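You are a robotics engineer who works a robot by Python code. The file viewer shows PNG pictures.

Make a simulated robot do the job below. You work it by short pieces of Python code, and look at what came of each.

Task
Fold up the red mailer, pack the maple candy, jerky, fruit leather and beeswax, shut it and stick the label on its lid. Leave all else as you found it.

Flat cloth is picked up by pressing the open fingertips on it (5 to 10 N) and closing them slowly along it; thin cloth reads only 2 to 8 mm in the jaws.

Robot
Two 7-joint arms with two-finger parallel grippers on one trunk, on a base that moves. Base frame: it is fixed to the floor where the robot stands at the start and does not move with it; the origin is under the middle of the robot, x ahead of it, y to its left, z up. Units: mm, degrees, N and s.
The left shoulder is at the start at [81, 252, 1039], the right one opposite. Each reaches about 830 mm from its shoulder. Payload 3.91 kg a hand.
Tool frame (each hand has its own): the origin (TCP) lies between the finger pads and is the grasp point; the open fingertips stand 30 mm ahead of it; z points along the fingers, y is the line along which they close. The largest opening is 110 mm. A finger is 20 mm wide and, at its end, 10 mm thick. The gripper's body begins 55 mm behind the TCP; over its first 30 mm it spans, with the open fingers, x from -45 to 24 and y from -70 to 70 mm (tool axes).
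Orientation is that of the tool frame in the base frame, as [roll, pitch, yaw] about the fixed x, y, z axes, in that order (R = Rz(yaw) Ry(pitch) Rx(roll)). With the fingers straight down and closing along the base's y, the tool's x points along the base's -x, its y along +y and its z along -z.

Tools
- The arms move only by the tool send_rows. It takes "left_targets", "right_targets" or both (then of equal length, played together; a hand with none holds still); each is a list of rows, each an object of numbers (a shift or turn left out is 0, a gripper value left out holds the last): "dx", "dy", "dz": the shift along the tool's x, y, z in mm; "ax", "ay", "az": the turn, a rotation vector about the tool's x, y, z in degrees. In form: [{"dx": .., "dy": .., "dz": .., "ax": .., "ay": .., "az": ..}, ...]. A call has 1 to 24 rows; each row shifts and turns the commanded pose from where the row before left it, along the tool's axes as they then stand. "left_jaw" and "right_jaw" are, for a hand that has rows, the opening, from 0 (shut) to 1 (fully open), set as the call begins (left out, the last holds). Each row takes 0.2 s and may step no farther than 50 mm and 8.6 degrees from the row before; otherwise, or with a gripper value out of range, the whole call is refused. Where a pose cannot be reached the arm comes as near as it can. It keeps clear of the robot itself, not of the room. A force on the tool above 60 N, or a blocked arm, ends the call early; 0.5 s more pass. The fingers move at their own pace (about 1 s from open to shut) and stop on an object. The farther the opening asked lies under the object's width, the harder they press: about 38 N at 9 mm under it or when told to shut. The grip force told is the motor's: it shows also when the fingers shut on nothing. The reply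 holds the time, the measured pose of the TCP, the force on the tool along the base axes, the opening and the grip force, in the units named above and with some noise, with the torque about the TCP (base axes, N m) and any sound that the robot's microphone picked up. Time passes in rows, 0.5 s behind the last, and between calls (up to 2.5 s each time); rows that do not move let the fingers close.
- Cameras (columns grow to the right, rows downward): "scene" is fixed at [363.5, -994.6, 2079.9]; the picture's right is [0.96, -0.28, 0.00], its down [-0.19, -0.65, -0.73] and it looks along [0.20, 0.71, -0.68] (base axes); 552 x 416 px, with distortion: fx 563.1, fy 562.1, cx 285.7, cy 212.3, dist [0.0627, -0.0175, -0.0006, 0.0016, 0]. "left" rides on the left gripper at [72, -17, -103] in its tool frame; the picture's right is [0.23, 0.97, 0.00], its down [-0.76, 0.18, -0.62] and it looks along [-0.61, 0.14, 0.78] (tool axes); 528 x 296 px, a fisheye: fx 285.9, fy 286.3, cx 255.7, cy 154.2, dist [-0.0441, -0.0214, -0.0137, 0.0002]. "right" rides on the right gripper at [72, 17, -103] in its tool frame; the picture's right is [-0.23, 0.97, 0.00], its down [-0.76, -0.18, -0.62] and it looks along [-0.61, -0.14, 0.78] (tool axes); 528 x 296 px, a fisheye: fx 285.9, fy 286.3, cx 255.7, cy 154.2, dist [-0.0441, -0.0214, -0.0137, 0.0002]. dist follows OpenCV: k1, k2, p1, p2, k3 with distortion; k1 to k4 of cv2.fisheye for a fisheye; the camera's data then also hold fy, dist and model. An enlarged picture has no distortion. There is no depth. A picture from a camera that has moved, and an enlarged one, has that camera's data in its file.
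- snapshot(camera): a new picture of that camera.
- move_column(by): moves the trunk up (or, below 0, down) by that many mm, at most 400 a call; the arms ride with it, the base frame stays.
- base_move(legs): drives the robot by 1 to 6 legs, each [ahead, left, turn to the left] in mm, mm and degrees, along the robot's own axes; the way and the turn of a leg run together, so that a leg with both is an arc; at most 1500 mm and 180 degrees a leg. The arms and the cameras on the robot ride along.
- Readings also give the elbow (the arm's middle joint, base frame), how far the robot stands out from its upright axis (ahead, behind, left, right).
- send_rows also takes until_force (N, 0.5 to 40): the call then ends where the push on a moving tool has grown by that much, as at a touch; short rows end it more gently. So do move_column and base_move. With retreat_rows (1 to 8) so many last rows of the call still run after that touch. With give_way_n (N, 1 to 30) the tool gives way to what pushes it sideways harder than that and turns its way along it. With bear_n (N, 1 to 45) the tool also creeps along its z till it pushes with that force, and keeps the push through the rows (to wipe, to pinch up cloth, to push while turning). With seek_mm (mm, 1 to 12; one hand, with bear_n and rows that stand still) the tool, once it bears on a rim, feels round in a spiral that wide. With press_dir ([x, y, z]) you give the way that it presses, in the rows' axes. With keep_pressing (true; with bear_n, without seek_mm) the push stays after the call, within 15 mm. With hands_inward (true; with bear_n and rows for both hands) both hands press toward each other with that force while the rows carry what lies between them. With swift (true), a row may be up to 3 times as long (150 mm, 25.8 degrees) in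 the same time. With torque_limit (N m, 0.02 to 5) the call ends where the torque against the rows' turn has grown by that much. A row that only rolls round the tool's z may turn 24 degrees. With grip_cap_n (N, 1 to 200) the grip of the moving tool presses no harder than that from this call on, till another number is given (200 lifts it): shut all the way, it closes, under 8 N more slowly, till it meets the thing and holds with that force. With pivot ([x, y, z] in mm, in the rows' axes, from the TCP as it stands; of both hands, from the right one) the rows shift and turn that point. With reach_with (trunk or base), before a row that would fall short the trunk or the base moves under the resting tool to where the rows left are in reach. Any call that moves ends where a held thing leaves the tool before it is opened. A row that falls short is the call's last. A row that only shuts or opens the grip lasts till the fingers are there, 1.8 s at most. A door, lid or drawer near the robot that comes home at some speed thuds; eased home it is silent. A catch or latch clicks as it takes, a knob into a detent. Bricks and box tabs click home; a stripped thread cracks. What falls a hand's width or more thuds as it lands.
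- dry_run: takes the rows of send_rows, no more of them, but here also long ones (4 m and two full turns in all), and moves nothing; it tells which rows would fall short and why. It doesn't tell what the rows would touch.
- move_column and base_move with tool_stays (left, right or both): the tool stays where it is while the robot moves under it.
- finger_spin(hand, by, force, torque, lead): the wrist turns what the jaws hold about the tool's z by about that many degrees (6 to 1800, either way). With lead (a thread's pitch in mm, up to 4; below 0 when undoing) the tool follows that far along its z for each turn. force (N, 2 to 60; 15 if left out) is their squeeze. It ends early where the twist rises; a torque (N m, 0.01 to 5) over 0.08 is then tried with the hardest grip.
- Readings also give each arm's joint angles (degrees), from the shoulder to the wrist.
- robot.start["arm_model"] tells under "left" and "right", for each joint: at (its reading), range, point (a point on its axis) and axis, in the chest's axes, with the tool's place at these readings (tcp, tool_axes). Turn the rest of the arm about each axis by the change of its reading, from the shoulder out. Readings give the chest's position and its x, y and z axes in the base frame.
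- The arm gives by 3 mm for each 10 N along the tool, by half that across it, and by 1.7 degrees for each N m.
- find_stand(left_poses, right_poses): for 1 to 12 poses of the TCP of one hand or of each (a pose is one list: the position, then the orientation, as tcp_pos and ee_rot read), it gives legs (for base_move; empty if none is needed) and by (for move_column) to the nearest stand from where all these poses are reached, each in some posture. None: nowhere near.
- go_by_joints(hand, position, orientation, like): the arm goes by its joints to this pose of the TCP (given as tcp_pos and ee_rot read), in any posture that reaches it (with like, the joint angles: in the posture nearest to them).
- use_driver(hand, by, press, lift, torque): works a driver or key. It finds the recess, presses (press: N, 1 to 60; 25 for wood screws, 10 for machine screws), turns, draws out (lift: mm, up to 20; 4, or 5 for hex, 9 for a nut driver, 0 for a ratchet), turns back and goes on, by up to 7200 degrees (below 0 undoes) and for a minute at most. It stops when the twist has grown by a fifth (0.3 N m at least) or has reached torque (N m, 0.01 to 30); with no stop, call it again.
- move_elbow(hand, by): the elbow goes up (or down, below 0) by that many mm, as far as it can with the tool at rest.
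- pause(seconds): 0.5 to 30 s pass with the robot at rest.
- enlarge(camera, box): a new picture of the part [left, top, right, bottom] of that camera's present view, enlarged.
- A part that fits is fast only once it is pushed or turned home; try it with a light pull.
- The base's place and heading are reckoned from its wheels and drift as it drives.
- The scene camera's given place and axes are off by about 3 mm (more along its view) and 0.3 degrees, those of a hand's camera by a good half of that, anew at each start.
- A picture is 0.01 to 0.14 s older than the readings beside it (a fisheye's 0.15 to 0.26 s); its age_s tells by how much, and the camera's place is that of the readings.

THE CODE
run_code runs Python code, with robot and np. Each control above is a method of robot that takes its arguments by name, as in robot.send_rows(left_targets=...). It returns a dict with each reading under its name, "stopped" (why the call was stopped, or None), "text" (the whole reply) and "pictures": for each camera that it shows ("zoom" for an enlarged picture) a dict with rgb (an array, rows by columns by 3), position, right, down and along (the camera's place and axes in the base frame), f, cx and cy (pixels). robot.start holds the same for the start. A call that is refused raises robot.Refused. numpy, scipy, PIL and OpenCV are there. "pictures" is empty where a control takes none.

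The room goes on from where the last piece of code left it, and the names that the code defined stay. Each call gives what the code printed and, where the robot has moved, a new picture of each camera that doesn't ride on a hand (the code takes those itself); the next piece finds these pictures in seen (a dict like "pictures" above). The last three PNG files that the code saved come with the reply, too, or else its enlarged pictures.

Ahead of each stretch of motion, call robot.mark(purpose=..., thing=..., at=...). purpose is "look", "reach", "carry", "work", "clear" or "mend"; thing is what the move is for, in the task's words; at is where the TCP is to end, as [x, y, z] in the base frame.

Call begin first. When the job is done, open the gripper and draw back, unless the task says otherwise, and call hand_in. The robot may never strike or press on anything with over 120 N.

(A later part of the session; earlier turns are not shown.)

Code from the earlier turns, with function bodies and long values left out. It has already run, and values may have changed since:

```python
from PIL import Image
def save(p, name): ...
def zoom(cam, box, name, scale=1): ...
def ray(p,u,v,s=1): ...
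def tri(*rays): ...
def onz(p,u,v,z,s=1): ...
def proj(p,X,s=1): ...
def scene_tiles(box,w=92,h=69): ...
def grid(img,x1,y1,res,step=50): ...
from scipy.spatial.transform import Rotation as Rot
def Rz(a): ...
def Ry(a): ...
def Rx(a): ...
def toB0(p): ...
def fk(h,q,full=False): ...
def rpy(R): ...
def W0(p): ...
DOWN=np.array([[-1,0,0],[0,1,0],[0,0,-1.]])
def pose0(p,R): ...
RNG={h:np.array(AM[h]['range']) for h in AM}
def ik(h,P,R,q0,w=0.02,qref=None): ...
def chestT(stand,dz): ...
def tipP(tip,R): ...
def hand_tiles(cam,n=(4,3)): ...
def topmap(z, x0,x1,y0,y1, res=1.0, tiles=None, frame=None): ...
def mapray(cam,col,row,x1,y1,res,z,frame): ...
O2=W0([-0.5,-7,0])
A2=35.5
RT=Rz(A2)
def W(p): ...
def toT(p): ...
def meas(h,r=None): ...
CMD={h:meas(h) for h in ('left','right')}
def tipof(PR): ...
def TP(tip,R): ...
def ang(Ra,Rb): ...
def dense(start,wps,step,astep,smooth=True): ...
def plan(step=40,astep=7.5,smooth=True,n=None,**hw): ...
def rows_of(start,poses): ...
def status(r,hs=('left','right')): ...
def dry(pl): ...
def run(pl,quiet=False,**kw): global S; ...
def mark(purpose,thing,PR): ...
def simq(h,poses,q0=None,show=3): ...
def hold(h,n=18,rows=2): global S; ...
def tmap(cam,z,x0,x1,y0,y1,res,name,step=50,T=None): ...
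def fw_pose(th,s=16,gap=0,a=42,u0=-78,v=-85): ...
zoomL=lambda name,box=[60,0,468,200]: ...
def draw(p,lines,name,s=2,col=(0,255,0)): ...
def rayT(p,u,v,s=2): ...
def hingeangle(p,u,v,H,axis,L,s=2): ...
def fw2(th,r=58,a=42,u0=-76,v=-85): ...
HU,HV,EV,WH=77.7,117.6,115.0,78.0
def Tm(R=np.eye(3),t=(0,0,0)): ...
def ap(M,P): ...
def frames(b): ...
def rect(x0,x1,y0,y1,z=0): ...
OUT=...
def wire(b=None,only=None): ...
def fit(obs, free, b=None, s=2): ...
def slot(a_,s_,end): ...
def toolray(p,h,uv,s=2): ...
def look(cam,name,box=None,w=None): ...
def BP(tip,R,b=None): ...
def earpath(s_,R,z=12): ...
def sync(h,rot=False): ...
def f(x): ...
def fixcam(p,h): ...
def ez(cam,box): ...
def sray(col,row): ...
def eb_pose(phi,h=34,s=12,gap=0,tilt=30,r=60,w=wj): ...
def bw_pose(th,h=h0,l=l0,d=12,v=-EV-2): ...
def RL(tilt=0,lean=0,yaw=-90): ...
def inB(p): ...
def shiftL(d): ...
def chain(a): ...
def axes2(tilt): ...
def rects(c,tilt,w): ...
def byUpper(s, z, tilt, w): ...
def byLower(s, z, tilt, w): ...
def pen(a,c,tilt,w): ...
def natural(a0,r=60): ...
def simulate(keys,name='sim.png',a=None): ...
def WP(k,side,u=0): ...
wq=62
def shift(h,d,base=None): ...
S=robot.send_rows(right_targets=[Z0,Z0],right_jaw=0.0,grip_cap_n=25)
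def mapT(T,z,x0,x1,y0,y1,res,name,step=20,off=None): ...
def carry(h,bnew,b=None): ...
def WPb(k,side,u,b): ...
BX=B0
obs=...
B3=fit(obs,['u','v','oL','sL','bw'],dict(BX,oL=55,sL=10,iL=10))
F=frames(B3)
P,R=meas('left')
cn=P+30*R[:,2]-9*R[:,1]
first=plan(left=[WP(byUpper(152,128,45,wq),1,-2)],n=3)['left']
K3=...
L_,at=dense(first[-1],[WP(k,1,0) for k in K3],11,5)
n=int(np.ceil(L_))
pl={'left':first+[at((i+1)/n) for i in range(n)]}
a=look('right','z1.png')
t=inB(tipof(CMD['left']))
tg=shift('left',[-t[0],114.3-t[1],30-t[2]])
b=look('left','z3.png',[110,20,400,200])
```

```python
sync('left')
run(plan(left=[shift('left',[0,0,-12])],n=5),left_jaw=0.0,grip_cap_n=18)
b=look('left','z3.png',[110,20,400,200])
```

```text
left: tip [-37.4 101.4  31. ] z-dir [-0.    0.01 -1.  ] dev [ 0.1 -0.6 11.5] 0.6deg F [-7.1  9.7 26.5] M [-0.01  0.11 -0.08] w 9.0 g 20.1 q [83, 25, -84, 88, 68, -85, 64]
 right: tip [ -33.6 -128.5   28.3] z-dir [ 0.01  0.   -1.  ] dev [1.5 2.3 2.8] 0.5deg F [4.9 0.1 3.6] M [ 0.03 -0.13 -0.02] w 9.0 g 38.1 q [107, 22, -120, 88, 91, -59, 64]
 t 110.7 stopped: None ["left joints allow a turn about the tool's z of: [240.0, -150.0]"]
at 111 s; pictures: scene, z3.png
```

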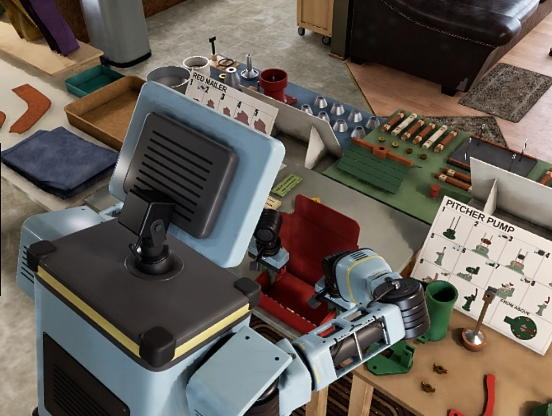

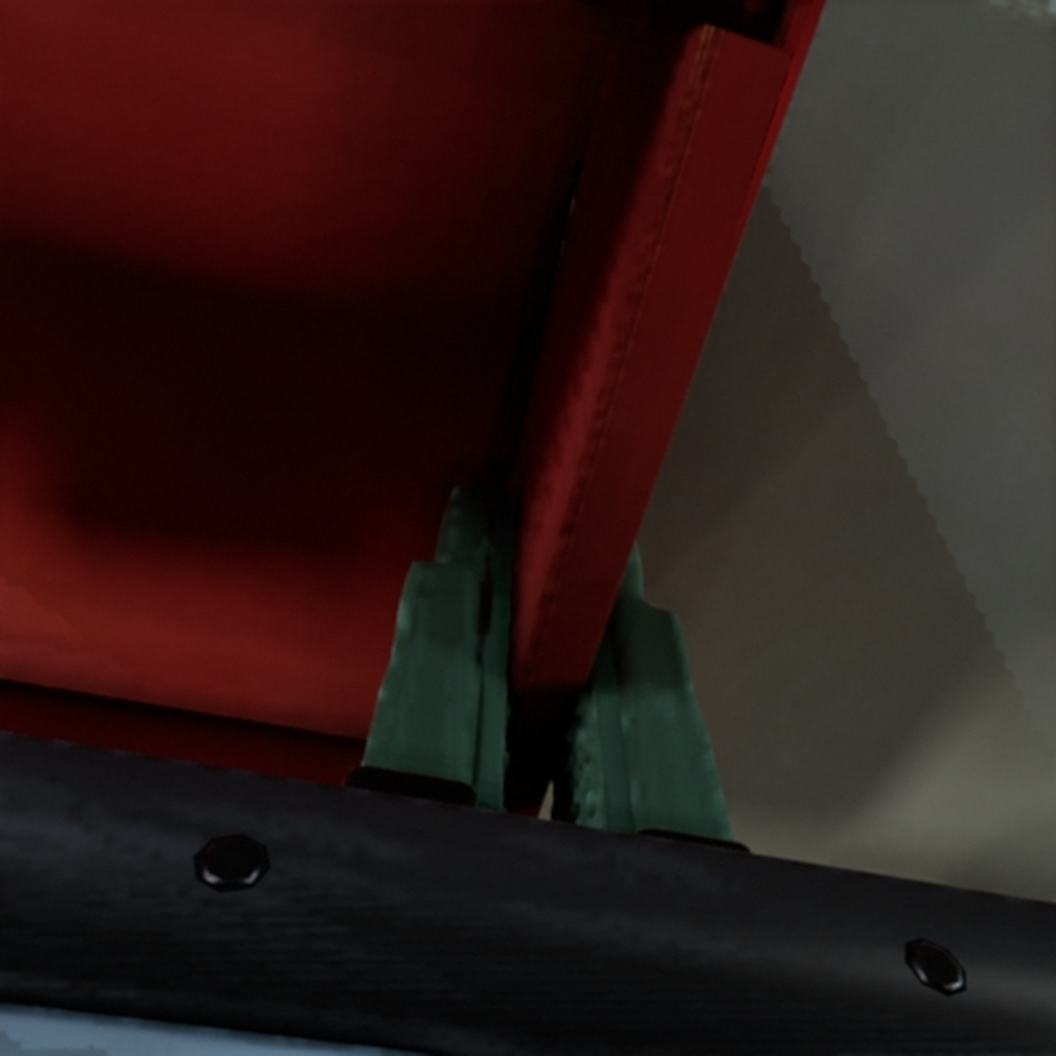

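```python
import inspect
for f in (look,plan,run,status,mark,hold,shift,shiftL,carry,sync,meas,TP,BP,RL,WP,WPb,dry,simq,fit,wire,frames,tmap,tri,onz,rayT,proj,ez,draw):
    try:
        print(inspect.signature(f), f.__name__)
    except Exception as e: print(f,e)
print(BX)
print({h:(tipof(CMD[h]).round(1),tipof(meas(h)).round(1)) for h in ('left','right')})
print(S['text'])
```

```text
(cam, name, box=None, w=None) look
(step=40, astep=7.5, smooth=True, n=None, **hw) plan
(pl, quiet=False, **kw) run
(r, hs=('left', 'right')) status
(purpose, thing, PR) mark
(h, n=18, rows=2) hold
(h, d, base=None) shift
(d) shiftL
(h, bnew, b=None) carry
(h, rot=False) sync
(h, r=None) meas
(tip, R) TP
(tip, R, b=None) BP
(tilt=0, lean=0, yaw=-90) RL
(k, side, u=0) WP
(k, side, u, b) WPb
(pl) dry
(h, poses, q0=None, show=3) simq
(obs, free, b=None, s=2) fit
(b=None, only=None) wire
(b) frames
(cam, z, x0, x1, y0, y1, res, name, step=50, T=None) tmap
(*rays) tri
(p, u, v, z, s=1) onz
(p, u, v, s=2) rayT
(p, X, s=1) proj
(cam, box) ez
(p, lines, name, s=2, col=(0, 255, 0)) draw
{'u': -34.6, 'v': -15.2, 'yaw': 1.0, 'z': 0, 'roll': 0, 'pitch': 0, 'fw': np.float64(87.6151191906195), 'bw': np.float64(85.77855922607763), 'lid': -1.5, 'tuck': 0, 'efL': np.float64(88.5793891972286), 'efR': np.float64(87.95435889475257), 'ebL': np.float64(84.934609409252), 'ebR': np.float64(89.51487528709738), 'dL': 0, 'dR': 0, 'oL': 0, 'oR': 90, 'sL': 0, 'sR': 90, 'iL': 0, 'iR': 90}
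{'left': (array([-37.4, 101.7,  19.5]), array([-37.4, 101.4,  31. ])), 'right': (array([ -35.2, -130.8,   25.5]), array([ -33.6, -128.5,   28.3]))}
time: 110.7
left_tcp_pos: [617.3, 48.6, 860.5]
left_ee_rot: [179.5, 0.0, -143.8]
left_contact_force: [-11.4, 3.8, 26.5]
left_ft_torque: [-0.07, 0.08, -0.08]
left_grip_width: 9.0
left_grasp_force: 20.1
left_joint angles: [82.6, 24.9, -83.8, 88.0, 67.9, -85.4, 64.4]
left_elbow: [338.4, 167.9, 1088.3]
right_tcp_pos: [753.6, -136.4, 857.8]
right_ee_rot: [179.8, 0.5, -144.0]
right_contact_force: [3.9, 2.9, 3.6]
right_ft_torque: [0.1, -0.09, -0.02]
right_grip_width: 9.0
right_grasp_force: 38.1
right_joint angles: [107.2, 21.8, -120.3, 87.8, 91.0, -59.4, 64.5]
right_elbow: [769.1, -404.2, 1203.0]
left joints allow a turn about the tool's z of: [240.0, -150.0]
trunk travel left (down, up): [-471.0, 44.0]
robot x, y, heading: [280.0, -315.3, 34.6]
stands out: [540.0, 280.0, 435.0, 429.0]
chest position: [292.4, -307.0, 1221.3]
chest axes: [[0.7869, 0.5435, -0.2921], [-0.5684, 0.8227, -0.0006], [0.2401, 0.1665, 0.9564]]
at 111 s; pictures: none, as the robot has not moved
```

```python
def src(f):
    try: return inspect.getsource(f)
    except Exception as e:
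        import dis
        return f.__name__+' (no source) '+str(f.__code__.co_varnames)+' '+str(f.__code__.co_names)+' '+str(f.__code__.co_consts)
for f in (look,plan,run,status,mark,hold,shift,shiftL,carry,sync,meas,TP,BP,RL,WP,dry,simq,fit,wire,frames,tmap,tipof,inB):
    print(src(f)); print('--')
b=dict(BX); b.update(oL=90,sL=90,iL=90,u=-34,v=-13.5)
pL=look('left','L.png'); pR=look('right','R.png'); pS=look('scene','S.png')
```

```text
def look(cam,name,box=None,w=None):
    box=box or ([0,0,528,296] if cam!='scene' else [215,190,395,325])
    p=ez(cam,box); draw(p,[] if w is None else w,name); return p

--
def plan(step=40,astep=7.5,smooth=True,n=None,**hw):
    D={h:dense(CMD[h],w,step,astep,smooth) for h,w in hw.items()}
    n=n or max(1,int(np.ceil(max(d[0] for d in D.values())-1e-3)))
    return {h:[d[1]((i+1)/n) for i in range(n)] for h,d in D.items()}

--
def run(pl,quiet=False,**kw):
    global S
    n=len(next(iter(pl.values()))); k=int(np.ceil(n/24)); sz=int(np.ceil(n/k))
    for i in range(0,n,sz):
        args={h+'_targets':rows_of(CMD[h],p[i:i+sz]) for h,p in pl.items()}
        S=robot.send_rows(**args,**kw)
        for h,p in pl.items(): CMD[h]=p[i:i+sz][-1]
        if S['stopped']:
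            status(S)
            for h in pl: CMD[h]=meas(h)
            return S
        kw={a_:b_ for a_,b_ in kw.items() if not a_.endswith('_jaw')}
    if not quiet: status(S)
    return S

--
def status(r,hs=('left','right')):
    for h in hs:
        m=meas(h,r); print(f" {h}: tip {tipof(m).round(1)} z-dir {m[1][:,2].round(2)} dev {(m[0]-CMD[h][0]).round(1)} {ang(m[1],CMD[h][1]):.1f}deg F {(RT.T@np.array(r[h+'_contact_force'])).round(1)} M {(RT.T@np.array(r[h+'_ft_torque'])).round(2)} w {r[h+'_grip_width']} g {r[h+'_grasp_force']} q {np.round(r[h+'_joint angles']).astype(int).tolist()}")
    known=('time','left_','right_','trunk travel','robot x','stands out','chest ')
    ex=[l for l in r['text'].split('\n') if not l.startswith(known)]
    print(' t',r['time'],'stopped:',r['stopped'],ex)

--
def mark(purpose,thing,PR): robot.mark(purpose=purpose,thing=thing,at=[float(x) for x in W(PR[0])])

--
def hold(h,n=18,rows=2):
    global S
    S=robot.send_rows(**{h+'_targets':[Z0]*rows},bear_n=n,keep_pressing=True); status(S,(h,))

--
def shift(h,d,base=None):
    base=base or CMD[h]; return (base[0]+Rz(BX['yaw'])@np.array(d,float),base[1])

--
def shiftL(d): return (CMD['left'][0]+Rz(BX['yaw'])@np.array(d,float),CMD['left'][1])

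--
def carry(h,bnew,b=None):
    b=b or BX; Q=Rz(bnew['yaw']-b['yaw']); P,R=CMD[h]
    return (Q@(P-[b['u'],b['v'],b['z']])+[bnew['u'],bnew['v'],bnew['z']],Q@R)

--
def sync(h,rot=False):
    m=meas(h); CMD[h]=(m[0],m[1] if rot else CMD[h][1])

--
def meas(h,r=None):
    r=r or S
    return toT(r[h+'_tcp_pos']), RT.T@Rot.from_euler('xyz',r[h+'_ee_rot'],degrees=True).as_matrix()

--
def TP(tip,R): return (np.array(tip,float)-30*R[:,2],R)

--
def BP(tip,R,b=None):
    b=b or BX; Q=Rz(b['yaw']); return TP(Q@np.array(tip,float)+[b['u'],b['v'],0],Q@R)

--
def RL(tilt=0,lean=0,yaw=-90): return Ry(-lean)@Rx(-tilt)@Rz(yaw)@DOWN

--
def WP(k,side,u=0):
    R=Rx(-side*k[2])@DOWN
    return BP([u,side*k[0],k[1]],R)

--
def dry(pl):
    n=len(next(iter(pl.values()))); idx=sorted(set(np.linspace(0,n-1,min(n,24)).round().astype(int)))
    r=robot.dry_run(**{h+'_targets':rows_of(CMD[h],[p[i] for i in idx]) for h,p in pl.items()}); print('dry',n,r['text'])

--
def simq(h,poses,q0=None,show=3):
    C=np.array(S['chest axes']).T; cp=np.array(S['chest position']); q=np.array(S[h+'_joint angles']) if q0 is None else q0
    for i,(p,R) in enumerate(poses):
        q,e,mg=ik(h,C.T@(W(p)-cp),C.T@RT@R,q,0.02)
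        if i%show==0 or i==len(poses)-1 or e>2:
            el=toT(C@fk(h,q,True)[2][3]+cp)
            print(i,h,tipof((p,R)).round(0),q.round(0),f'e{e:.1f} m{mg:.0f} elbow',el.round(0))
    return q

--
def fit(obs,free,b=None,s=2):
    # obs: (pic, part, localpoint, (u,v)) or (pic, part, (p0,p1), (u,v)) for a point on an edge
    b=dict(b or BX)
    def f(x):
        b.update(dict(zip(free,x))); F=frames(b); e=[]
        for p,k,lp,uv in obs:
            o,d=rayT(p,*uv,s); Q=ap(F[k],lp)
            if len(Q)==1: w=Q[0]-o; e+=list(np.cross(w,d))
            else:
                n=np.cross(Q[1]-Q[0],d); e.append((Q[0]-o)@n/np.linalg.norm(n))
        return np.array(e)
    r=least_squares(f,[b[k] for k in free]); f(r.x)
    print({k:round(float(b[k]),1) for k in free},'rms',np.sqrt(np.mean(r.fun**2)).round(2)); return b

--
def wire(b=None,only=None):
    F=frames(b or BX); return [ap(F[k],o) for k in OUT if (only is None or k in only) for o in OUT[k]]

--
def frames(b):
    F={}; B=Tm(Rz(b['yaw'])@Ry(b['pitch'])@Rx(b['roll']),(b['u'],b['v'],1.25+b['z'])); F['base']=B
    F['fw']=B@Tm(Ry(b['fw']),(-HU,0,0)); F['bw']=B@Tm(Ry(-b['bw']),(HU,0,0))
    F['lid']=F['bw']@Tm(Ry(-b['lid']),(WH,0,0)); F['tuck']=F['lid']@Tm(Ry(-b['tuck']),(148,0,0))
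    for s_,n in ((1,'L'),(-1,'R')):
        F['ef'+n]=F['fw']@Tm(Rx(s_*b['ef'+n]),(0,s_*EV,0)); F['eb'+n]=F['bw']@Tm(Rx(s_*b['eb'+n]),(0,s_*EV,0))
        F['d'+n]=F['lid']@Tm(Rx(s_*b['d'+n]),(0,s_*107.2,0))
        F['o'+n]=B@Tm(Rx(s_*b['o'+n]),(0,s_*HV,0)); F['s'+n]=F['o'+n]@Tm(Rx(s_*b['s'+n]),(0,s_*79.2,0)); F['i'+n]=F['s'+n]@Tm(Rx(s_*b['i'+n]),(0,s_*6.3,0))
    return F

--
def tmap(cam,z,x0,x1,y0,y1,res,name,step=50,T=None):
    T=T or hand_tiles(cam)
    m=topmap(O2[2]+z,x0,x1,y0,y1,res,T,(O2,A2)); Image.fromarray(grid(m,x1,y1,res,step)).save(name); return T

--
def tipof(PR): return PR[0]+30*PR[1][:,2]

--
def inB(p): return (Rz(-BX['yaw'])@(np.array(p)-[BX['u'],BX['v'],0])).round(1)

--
at 111 s; pictures: L.png, R.png, S.png
```

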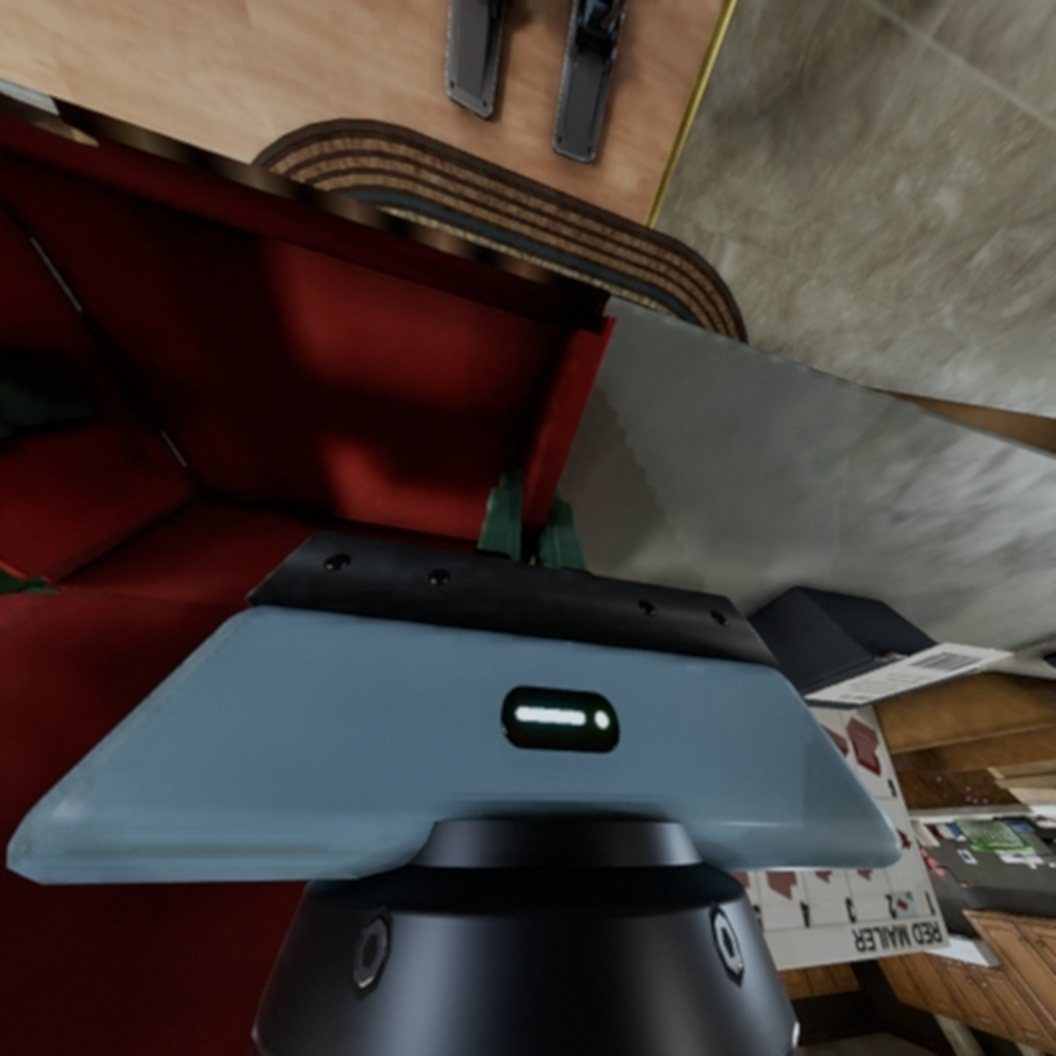

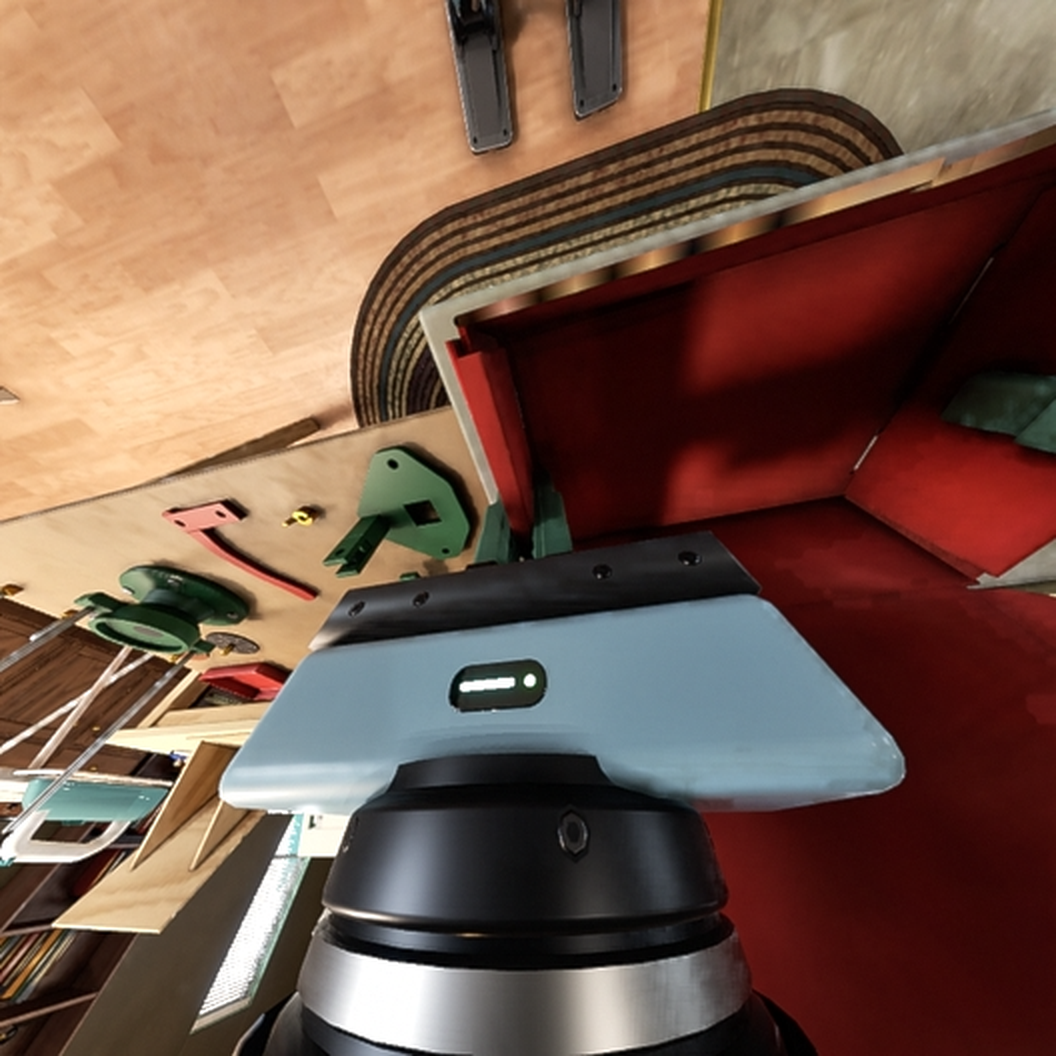

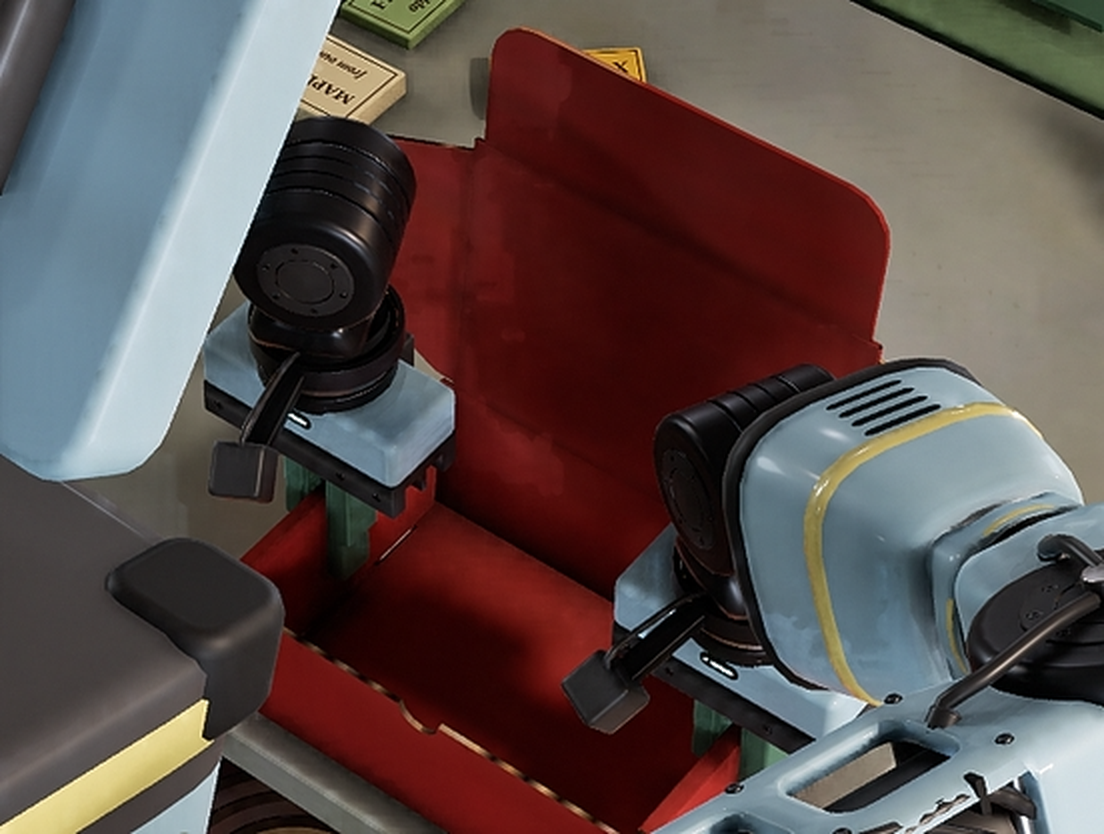

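```python
def gam(p,name,g=0.55):
    im=(255*(p['rgb']/255.)**g).astype(np.uint8); Image.fromarray(im).save(name)
a=ez('right',[400,100,528,230]); gam(a,'a.png')
c=ez('left',[0,80,130,210]); gam(c,'c.png')
d=ez('scene',[250,260,300,305]); gam(d,'d.png')
```

```text
at 111 s; pictures: a.png, c.png, d.png
```

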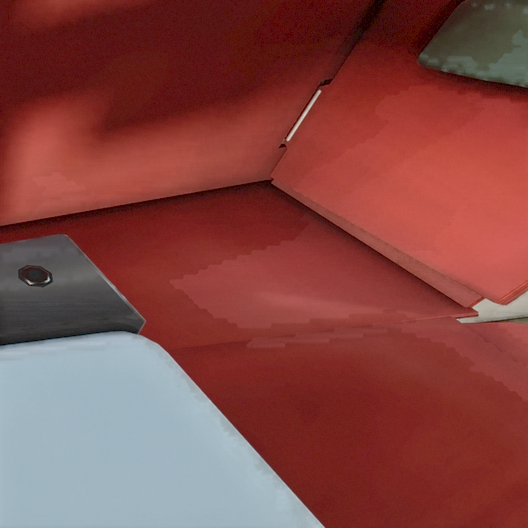

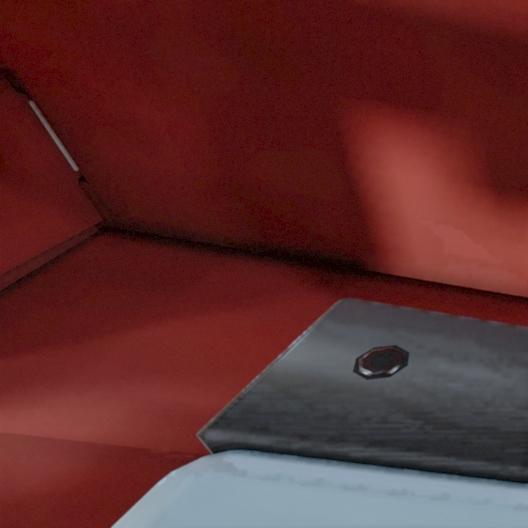

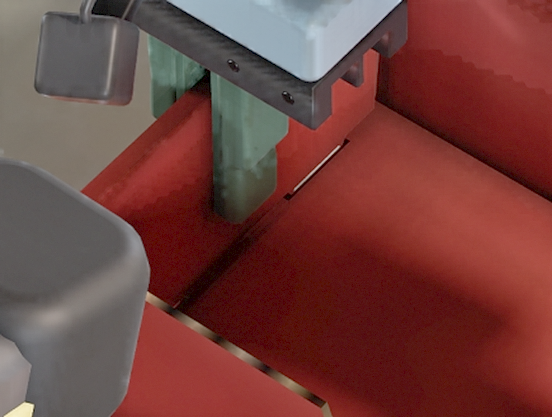

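```python
g=shift('left',[0,0,-5]); mark('work','red mailer: left wall tabs',g)
pl=plan(n=3,left=[g]); pl['left']+= [g]*2
run(pl);
```

```text
left: tip [-35.8 102.1  26.5] z-dir [ 0.01  0.01 -1.  ] dev [ 1.4  0.2 12. ] 0.5deg F [-3.5  6.1 23.8] M [-0.01 -0.02 -0.16] w 9.4 g 17.8 q [82, 25, -84, 88, 67, -85, 64]
 right: tip [ -33.9 -128.9   28.3] z-dir [ 0.01  0.   -1.  ] dev [1.3 1.9 2.8] 0.3deg F [2.1 0.9 4.6] M [0.09 0.12 0.02] w 9.0 g 38.2 q [107, 22, -120, 88, 91, -60, 65]
 t 112.5 stopped: None ["left joints allow a turn about the tool's z of: [240.0, -150.0]", 'heard: click, click']
at 113 s; pictures: scene
```

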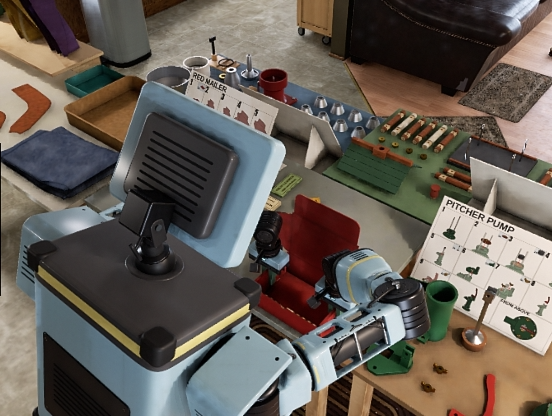

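```python
BX.update(oL=90,sL=90,iL=90,u=-34,v=-13.5)
for k in ('dL','tuck','lid'): print(k,[np.round(o,1).tolist() for o in OUT[k]])
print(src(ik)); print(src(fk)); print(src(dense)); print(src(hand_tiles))
def pose6(PR): return [float(x) for x in W(PR[0])]+[float(x) for x in Rot.from_matrix(RT@PR[1]).as_euler('xyz',degrees=True)]
def robT(r=None):
    r=r or S; x,y,h=r['robot x, y, heading']; return toT([x,y,O2[2]])[:2].round(1), round(h-A2,1)
print(robT())
C=np.array(S['chest axes']).T; cp=np.array(S['chest position'])
am=robot.start['arm_model']
for h in ('left','right'):
    print(h,[j['range'] for j in am[h]['joints']] if 'joints' in am[h] else am[h].keys())
    print(np.round([toT(C@p+cp) for p in fk(h,np.array(S[h+'_joint angles']),True)[2]]))
P=[TP([238,352,3],RL(0,0,-90)),TP([352,347,3],RL(0,15,0)),TP([318,226,3],RL(0,0,-45)),TP([152,712,3],RL(0,0,-79)),TP([-30,-80,6],RL(0,0,0)),TP([-34,-13,130],RL(0,0,-90))]
r=robot.find_stand(left_poses=[pose6(p) for p in P]); print(r['text'])
```

```text
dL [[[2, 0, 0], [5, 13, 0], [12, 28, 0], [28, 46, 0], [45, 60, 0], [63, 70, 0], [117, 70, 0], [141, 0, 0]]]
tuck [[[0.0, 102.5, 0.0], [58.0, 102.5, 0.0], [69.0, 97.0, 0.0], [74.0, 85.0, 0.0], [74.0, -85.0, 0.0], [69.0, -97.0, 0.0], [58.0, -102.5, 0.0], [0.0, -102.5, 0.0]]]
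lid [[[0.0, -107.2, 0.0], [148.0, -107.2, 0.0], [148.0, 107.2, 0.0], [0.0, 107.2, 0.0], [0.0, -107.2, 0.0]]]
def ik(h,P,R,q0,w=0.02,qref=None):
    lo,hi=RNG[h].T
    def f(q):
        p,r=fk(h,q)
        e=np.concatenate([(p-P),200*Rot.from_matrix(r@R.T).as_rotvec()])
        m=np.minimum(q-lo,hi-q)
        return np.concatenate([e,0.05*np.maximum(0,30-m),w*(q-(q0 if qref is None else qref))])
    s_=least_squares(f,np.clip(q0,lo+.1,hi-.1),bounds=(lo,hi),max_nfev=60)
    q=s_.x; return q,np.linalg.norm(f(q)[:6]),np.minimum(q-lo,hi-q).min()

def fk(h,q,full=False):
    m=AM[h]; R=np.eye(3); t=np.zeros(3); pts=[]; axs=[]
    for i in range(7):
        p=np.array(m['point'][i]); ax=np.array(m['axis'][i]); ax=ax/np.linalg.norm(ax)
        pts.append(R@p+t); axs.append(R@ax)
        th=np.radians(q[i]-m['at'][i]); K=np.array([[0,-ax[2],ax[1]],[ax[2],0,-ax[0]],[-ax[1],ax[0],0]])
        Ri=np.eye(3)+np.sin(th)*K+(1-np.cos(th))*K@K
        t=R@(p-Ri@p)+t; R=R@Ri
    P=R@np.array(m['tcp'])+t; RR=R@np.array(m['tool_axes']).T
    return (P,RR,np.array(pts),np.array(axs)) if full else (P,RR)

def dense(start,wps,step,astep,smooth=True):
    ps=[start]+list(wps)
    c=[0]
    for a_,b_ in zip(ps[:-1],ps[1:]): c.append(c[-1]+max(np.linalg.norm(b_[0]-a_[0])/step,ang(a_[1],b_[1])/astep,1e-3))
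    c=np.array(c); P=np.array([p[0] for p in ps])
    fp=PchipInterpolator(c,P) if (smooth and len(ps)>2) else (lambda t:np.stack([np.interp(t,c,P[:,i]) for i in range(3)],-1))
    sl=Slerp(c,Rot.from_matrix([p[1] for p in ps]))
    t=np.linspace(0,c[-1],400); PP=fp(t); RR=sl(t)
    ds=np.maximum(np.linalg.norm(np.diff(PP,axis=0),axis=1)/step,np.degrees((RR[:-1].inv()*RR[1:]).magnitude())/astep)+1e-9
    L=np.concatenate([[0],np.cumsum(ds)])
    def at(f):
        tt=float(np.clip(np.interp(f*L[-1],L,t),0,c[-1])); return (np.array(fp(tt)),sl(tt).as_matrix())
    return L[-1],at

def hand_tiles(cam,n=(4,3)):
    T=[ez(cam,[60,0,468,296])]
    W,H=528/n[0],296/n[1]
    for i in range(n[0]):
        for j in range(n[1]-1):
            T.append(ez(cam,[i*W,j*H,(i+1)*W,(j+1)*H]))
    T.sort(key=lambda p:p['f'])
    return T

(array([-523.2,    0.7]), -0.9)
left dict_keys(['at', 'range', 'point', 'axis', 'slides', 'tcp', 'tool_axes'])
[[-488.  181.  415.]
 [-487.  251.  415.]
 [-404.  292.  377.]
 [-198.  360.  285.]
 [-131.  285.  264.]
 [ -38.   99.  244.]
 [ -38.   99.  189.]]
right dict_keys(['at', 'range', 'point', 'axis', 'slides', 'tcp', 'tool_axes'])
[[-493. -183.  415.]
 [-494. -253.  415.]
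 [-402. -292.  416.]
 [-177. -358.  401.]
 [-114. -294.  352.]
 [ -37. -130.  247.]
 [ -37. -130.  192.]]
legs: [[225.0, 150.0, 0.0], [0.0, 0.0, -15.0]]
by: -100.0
at 113 s; pictures: scene
```

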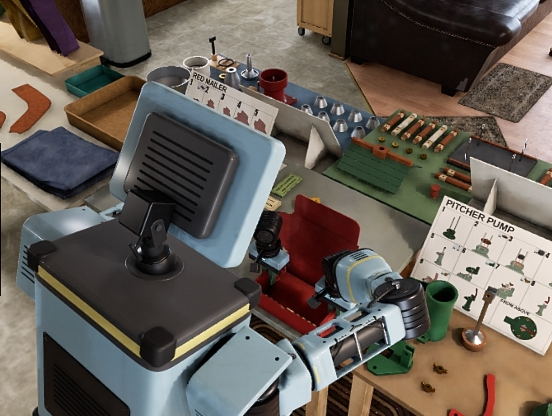

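```python
print(RNG); print([l for l in robot.start['text'].split('\n') if 'stands' in l or 'chest' in l or 'tcp' in l or 'elbow' in l])
(r0,h0)=robT()
cpT=toT(cp); CT=RT.T@C
cp_rel=Rz(-h0)@(cpT-[r0[0],r0[1],0]); C_rel=Rz(-h0)@CT
def chest(st): return Rz(st[2])@cp_rel+[st[0],st[1],0], Rz(st[2])@C_rel
def simq2(h,poses,st,q0=None,show=1,pr=True):
    c,Cc=chest(st); q=np.array(S[h+'_joint angles']) if q0 is None else q0; worst=(0,99)
    for i,(p,R) in enumerate(poses):
        q,e,mg=ik(h,Cc.T@(p-c),Cc.T@R,q,0.02); worst=(max(worst[0],e),min(worst[1],mg))
        if pr and (i%show==0 or i==len(poses)-1 or e>2):
            pts=fk(h,q,True)[2]; el=Cc@pts[3]+c
            print(i,h,tipof((p,R)).round(0),q.round(0),f'e{e:.1f} m{mg:.0f} elbow',el.round(0),'reach',np.linalg.norm(pts[5]-pts[1]).round(0))
    return q,worst
def path(start,wps,step=40,astep=7.5):
    L,at=dense(start,wps,step,astep); n=max(1,int(np.ceil(L))); return [at((i+1)/n) for i in range(n)]
def lidpose(side,th,ph,b,s=122,d=50):
    bb=dict(b); bb.update(lid=th+(90-b['bw']),dL=ph,dR=ph); F=frames(bb)['d'+('L' if side>0 else 'R')]
    tip=ap(F,[s,side*d,0])[0]; z=-F[:3,0]; x=side*F[:3,1]; return TP(tip,np.stack([x,np.cross(z,x),z],1))
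def RH(tilt,cam=1,yaw=0):   # hand pointing ahead, tilted down by tilt, closing vertical; cam=+1 camera on the left
    z=np.array([np.cos(np.radians(tilt)),0,-np.sin(np.radians(tilt))]); x=np.array([0,cam,0.]); return Rz(yaw)@np.stack([x,np.cross(z,x),z],1)
for st,bc in (((-345,70,-10),(120,0,-10)),):
    b=dict(BX); b.update(u=bc[0],v=bc[1],yaw=bc[2],bw=87)
    print('stand',st)
    s0=BP([0,115,130],DOWN,b)
    q,_=simq2('left',[s0],st)
    for nm,p in (('maple',TP([238,352,3],RL(0,0,-90))),('maple+',TP([238,352,3],RL(0,0,90))),('fruit',TP([348,347,3],RL(0,15,0))),('wax',TP([318,226,3],RL(0,0,-45))),('jerky',TP([152,712,3],RL(0,0,-79))),('jerky+',TP([152,712,3],RL(0,0,101))),
                 ('boxR',BP([0,-65,6],DOWN,b)),('box-90',BP([0,0,30],RL(0,0,-90),b)),('box+90',BP([0,0,30],RL(0,0,90),b)),('label camL',TP([8,450,82],RH(10,1))),('label camR',TP([8,450,82],RH(10,-1))),('stick L',BP([-35,0,95],RH(15,1),b)),('stick R',BP([-35,0,95],RH(15,-1),b))):
        print(nm,end=' '); simq2('left',path(s0,[p]),st,q,show=1000) if False else None
        pp=path(s0,[p]); qq,w=simq2('left',pp,st,q,pr=False); simq2('left',[p],st,qq); 
    for h,sd in (('left',1),('right',-1)):
        simq2(h,[lidpose(sd,0,90,b),lidpose(sd,0,45,b),lidpose(sd,0,0,b),lidpose(sd,0,45,b)]+[lidpose(sd,t,98,b) for t in (0,15,30,45,55,65)],st)
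```

```text
{'left': array([[ -66.,  170.],
       [ -23.,  147.],
       [-147.,  147.],
       [   2.,  144.],
       [-164.,  164.],
       [-115.,  115.],
       [-172.,  172.]]), 'right': array([[ -66.,  170.],
       [ -23.,  147.],
       [-147.,  147.],
       [   2.,  144.],
       [-164.,  164.],
       [-115.,  115.],
       [-172.,  172.]])}
['left_tcp_pos: [517.2, 254.2, 957.1]', 'left_elbow: [335.4, 469.4, 1017.3]', 'right_tcp_pos: [328.6, -158.5, 968.4]', 'right_elbow: [359.4, -432.7, 1021.2]', 'stands out: [569.0, 316.0, 546.0, 508.0]', 'chest position: [64.0, -0.1, 1049.4]', 'chest axes: [[0.8328, 0.0, -0.5536], [0.0, 1.0, 0.0], [0.5536, 0.0, 0.8328]]']
stand (-345, 70, -10)
0 left [140. 113. 130.] [ 96.  32. -87. 100.  80. -89.  68.] e0.0 m26 elbow [ 46. 407. 359.] reach 459.0
maple 0 left [238. 352.   3.] [ 89.  49. -95.  75.  83. -69. -52.] e0.0 m46 elbow [ -6. 502. 338.] reach 544.0
maple+ 0 left [238. 352.   3.] [ 84.  50. -87.  75.  79. -72. 127.] e0.0 m43 elbow [-12. 503. 323.] reach 544.0
fruit 0 left [348. 347.   3.] [ 86.  39. -88.  55.  75. -58.  30.] e0.0 m53 elbow [ 18. 450. 317.] reach 596.0
wax 0 left [318. 226.   3.] [ 89.  20. -89.  39.  84. -73. -16.] e0.0 m37 elbow [ 48. 344. 315.] reach 624.0
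jerky 0 left [152. 712.   3.] [ 80.  72. -93.  46. 105. -63. -98.] e0.0 m44 elbow [-102.  594.  353.] reach 612.0
jerky+ 0 left [152. 712.   3.] [ 78.  72. -90.  46. 104. -64.  82.] e0.0 m44 elbow [-103.  594.  351.] reach 612.0
boxR 0 left [109. -64.   6.] [ 86.  -0. -93.  68.  71. -79.  70.] e0.0 m23 elbow [ 30. 227. 293.] reach 565.0
box-90 0 left [120.   0.  30.] [ 93.  11. -99.  81.  78. -76. -17.] e0.0 m34 elbow [ 53. 291. 330.] reach 525.0
box+90 0 left [120.   0.  30.] [ 77.  11. -77.  81.  60. -92. 157.] e0.0 m15 elbow [ 24. 293. 255.] reach 525.0
label camL 0 left [  8. 450.  82.] [  50.   86. -117.  129.  -71.  -86.   48.] e0.0 m15 elbow [-198.  634.  368.] reach 331.0
label camR 0 left [  8. 450.  82.] [-38.  11.  24. 129. -26.   2. 142.] e0.0 m15 elbow [-504.  427.  207.] reach 332.0
stick L 0 left [86.  6. 95.] [  68.   15. -105.  113.  -28. -103.    9.] e0.0 m12 elbow [-13. 327. 201.] reach 403.0
stick R 0 left [86.  6. 95.] [ 15.   4. -52. 113. -60. -61. 148.] e0.0 m24 elbow [-266.  308.   81.] reach 403.0
0 left [170. 100. 201.] [106.  28. -88.  92.  89. -92.  64.] e0.0 m23 elbow [ 56. 387. 411.] reach 487.0
1 left [190. 132. 201.] [110.  32. -93.  91.  92. -88.  14.] e0.0 m27 elbow [ 51. 407. 428.] reach 493.0
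2 left [228. 141. 201.] [111.  30. -96.  81.  94. -87. -39.] e0.0 m28 elbow [ 54. 395. 435.] reach 526.0
3 left [190. 132. 201.] [113.  32. -98.  91.  95. -85.  13.] e0.0 m30 elbow [ 50. 406. 443.] reach 493.0
4 left [169.  93. 201.] [114.  27. -99.  92.  96. -84.  72.] e0.0 m31 elbow [ 56. 379. 450.] reach 490.0
5 left [140.  98. 184.] [ 114.   32. -101.  112.   77.  -78.   90.] e0.0 m32 elbow [ 48. 411. 444.] reach 408.0
6 left [116. 103. 160.] [ 109.   34. -105.  127.   53.  -81.  107.] e0.0 m17 elbow [ 47. 420. 420.] reach 341.0
7 left [ 99. 106. 130.] [ 105.   30. -116.  134.   27.  -89.  123.] e0.0 m10 elbow [ 51. 403. 392.] reach 308.0
8 left [ 92. 107. 109.] [  97.   29. -120.  133.    8.  -97.  126.] e0.0 m11 elbow [ 47. 394. 345.] reach 310.0
9 left [ 88. 107.  86.] [  83.   30. -118.  129.  -13. -101.  120.] e0.0 m14 elbow [ 20. 405. 277.] reach 332.0
0 right [ 133. -111.  201.] [ 123.   22. -111.   90.  105.  -76.   64.] e0.0 m36 elbow [ -68. -335.  490.] reach 495.0
1 right [ 141. -148.  201.] [ 121.   26. -109.   89.  103.  -78.   14.] e0.0 m37 elbow [ -78. -358.  479.] reach 499.0
2 right [ 173. -169.  201.] [ 118.   25. -106.   80.  102.  -81.  -38.] e0.0 m34 elbow [ -71. -352.  465.] reach 530.0
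3 right [ 141. -148.  201.] [ 121.   26. -109.   89.  103.  -78.   14.] e0.0 m37 elbow [ -78. -358.  481.] reach 499.0
4 right [ 134. -104.  201.] [ 124.   20. -113.   89.  107.  -74.   72.] e0.0 m34 elbow [ -65. -327.  498.] reach 498.0
5 right [105. -99. 184.] [ 126.   24. -116.  110.   85.  -66.   94.] e0.0 m31 elbow [ -79. -348.  505.] reach 417.0
6 right [ 81. -95. 160.] [ 121.   25. -117.  124.   58.  -72.  116.] e0.0 m20 elbow [ -74. -352.  480.] reach 353.0
7 right [ 64. -92. 130.] [ 110.   23. -121.  131.   31.  -87.  130.] e0.0 m13 elbow [ -62. -342.  418.] reach 320.0
8 right [ 57. -91. 109.] [ 101.   21. -123.  131.   13.  -98.  132.] e0.0 m13 elbow [ -62. -334.  363.] reach 323.0
9 right [ 54. -90.  86.] [  86.   23. -121.  126.   -9. -104.  124.] e0.0 m11 elbow [ -91. -341.  285.] reach 344.0
at 113 s; pictures: none, as the robot has not moved
```

```python
mL=meas('left'); mR=meas('right')
l0=(mL[0]+[0,0,0.5],CMD['left'][1]); r0_=(mR[0]+[0,0,0.5],CMD['right'][1])
tl=tipof(l0); tr=tipof(r0_)
gl=TP([-70,250,160],RL(0,0,-90)); gr=TP([-213,-324,200],RL(0,0,0))
pl_=[l0,l0]+path(l0,[TP(tl+[0,0,72],l0[1]),TP([-52,150,135],RL(0,0,-25)),gl])
pr_=[r0_,r0_]+path(r0_,[TP(tr+[0,0,72],r0_[1]),TP([-75,-180,145],DOWN),gr])
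n=max(len(pl_),len(pr_))
def resamp(start,wps,n,step=40,astep=7.5):
    L,at=dense(start,wps,step,astep); return [at((i+1)/n) for i in range(n)]
pl={'left':[l0,l0]+resamp(l0,[TP(tl+[0,0,72],l0[1]),TP([-52,150,135],RL(0,0,-25)),gl],n-2),
    'right':[r0_,r0_]+resamp(r0_,[TP(tr+[0,0,72],r0_[1]),TP([-75,-180,145],DOWN),gr],n-2)}
print(n); dry(pl)
for h in pl: print([tipof(p).round(0).tolist() for p in pl[h]])
```

```text
16
dry 16 every row is in reach
[[-36.0, 102.0, 27.0], [-36.0, 102.0, 27.0], [-36.0, 102.0, 67.0], [-36.0, 102.0, 102.0], [-40.0, 112.0, 117.0], [-46.0, 129.0, 127.0], [-51.0, 146.0, 134.0], [-54.0, 159.0, 138.0], [-57.0, 171.0, 143.0], [-60.0, 184.0, 147.0], [-62.0, 196.0, 151.0], [-65.0, 207.0, 154.0], [-67.0, 219.0, 156.0], [-68.0, 229.0, 158.0], [-69.0, 240.0, 160.0], [-70.0, 250.0, 160.0]]
[[-34.0, -129.0, 29.0], [-34.0, -129.0, 29.0], [-34.0, -129.0, 55.0], [-34.0, -129.0, 81.0], [-35.0, -130.0, 106.0], [-46.0, -144.0, 124.0], [-61.0, -162.0, 135.0], [-76.0, -181.0, 145.0], [-91.0, -199.0, 156.0], [-107.0, -217.0, 165.0], [-124.0, -235.0, 174.0], [-141.0, -252.0, 182.0], [-158.0, -270.0, 189.0], [-176.0, -288.0, 194.0], [-194.0, -306.0, 198.0], [-213.0, -324.0, 200.0]]
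at 113 s; pictures: scene
```

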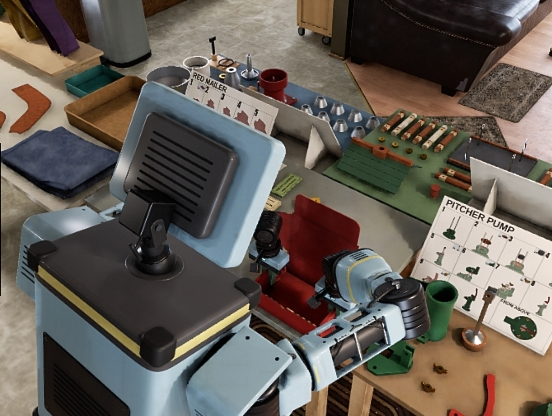

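```python
mark('clear','red mailer',gl)
run(pl,left_jaw=0.75,right_jaw=0.4)
pL=look('left','L.png'); pS=look('scene','S.png',w=wire())
print([l for l in S['text'].split('\n') if 'stands' in l or 'chest p' in l])
```

```text
left: tip [-69.  247.4 162.2] z-dir [ 0.  0. -1.] dev [ 1.  -2.7  2.2] 0.4deg F [-0.5  0.3 -0.5] M [-0.    0.01 -0.02] w 82.0 g 0.1 q [94, 52, -80, 110, 82, -92, -32]
 right: tip [-213.  -324.1  202. ] z-dir [ 0. -0. -1.] dev [-0. -0.  2.] 0.5deg F [ 0.8  0.4 -0.8] M [-0.02  0.03 -0.01] w 44.2 g 0.0 q [135, 75, -121, 137, 92, -83, 59]
 t 116.2 stopped: None ["left joints allow a turn about the tool's z of: [140.0, -200.0]", "right joints allow a turn about the tool's z of: [110.0, -230.0]"]
['stands out: [508.0, 280.0, 566.0, 638.0]', 'chest position: [291.1, -308.9, 1224.7]']
at 116 s; pictures: scene, L.png, S.png
```

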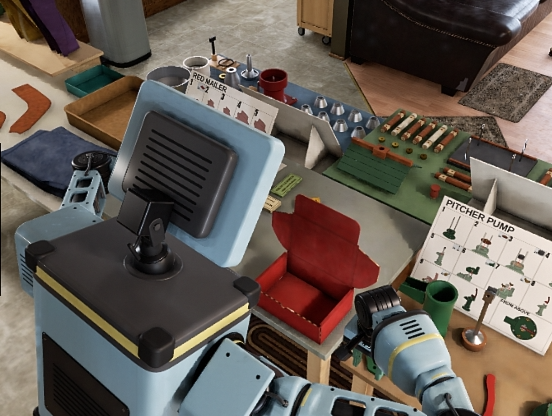

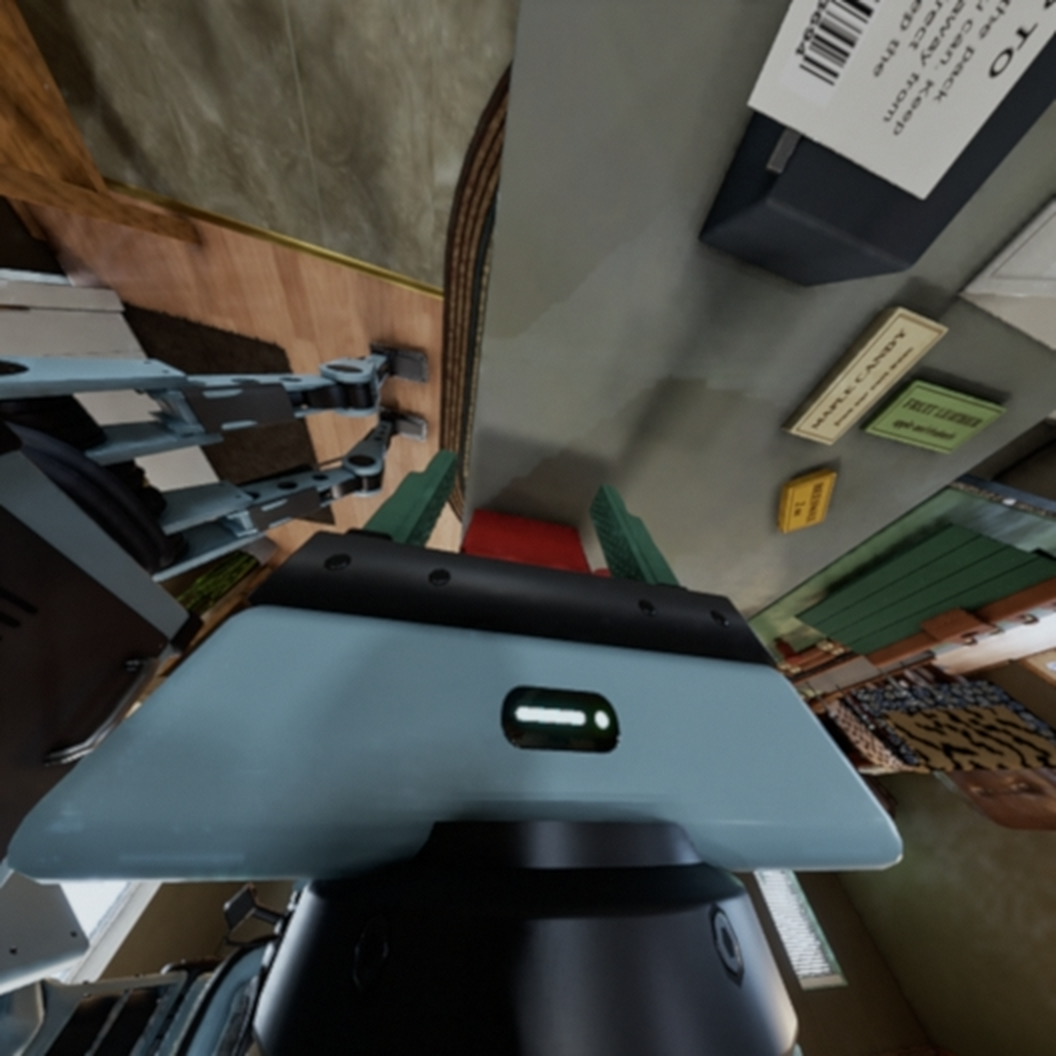

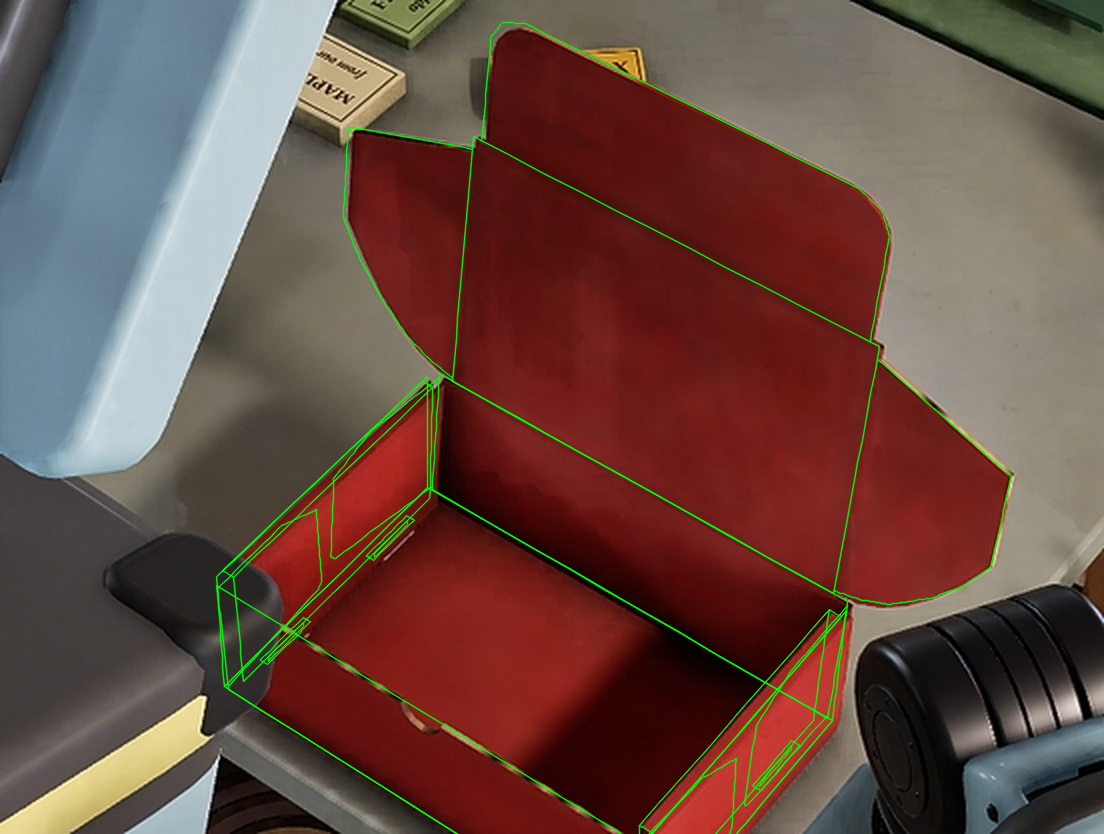

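```python
for px in ((195,620),(155,580),(140,665),(430,362),(430,425),(380,350),(190,385),(50,760)):
    o,d=rayT(pL,*px); 
    print(px,[ (o+d*(v-o[1])/d[1]).round(0).tolist() for v in (130,0,-130)])
print(o)
a=ez('left',[370,25,520,175]); Image.fromarray(a['rgb']).resize((1056,1056),Image.LANCZOS).save('a.png'); aL1=a
TL2=[ez('left',[370,25,520,175]),ez('left',[420,25,500,105]),ez('left',[400,90,470,160]),ez('left',[340,0,528,100]),pL]
TL2.sort(key=lambda p:p['f'])
tmap('left',18,150,450,150,480,0.33,'m.png',T=TL2);
```

```text
(195, 620) [[-262.0, 130.0, 205.0], [-383.0, 0.0, 145.0], [-505.0, -130.0, 85.0]]
(155, 580) [[-307.0, 130.0, 181.0], [-461.0, 0.0, 105.0], [-614.0, -130.0, 28.0]]
(140, 665) [[-263.0, 130.0, 233.0], [-385.0, 0.0, 192.0], [-508.0, -130.0, 151.0]]
(430, 362) [[-467.0, 130.0, -957.0], [-731.0, 0.0, -1820.0], [-995.0, -130.0, -2684.0]]
(430, 425) [[-247.0, 130.0, -229.0], [-359.0, 0.0, -590.0], [-470.0, -130.0, -950.0]]
(380, 350) [[-656.0, 130.0, -935.0], [-1051.0, 0.0, -1782.0], [-1445.0, -130.0, -2630.0]]
(190, 385) [[-607.0, 130.0, -167.0], [-968.0, 0.0, -484.0], [-1329.0, -130.0, -801.0]]
(50, 760) [[-256.0, 130.0, 271.0], [-374.0, 0.0, 257.0], [-491.0, -130.0, 242.0]]
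[-85.78092692 318.07841228 291.9895451 ]
at 116 s; pictures: a.png, m.png
```

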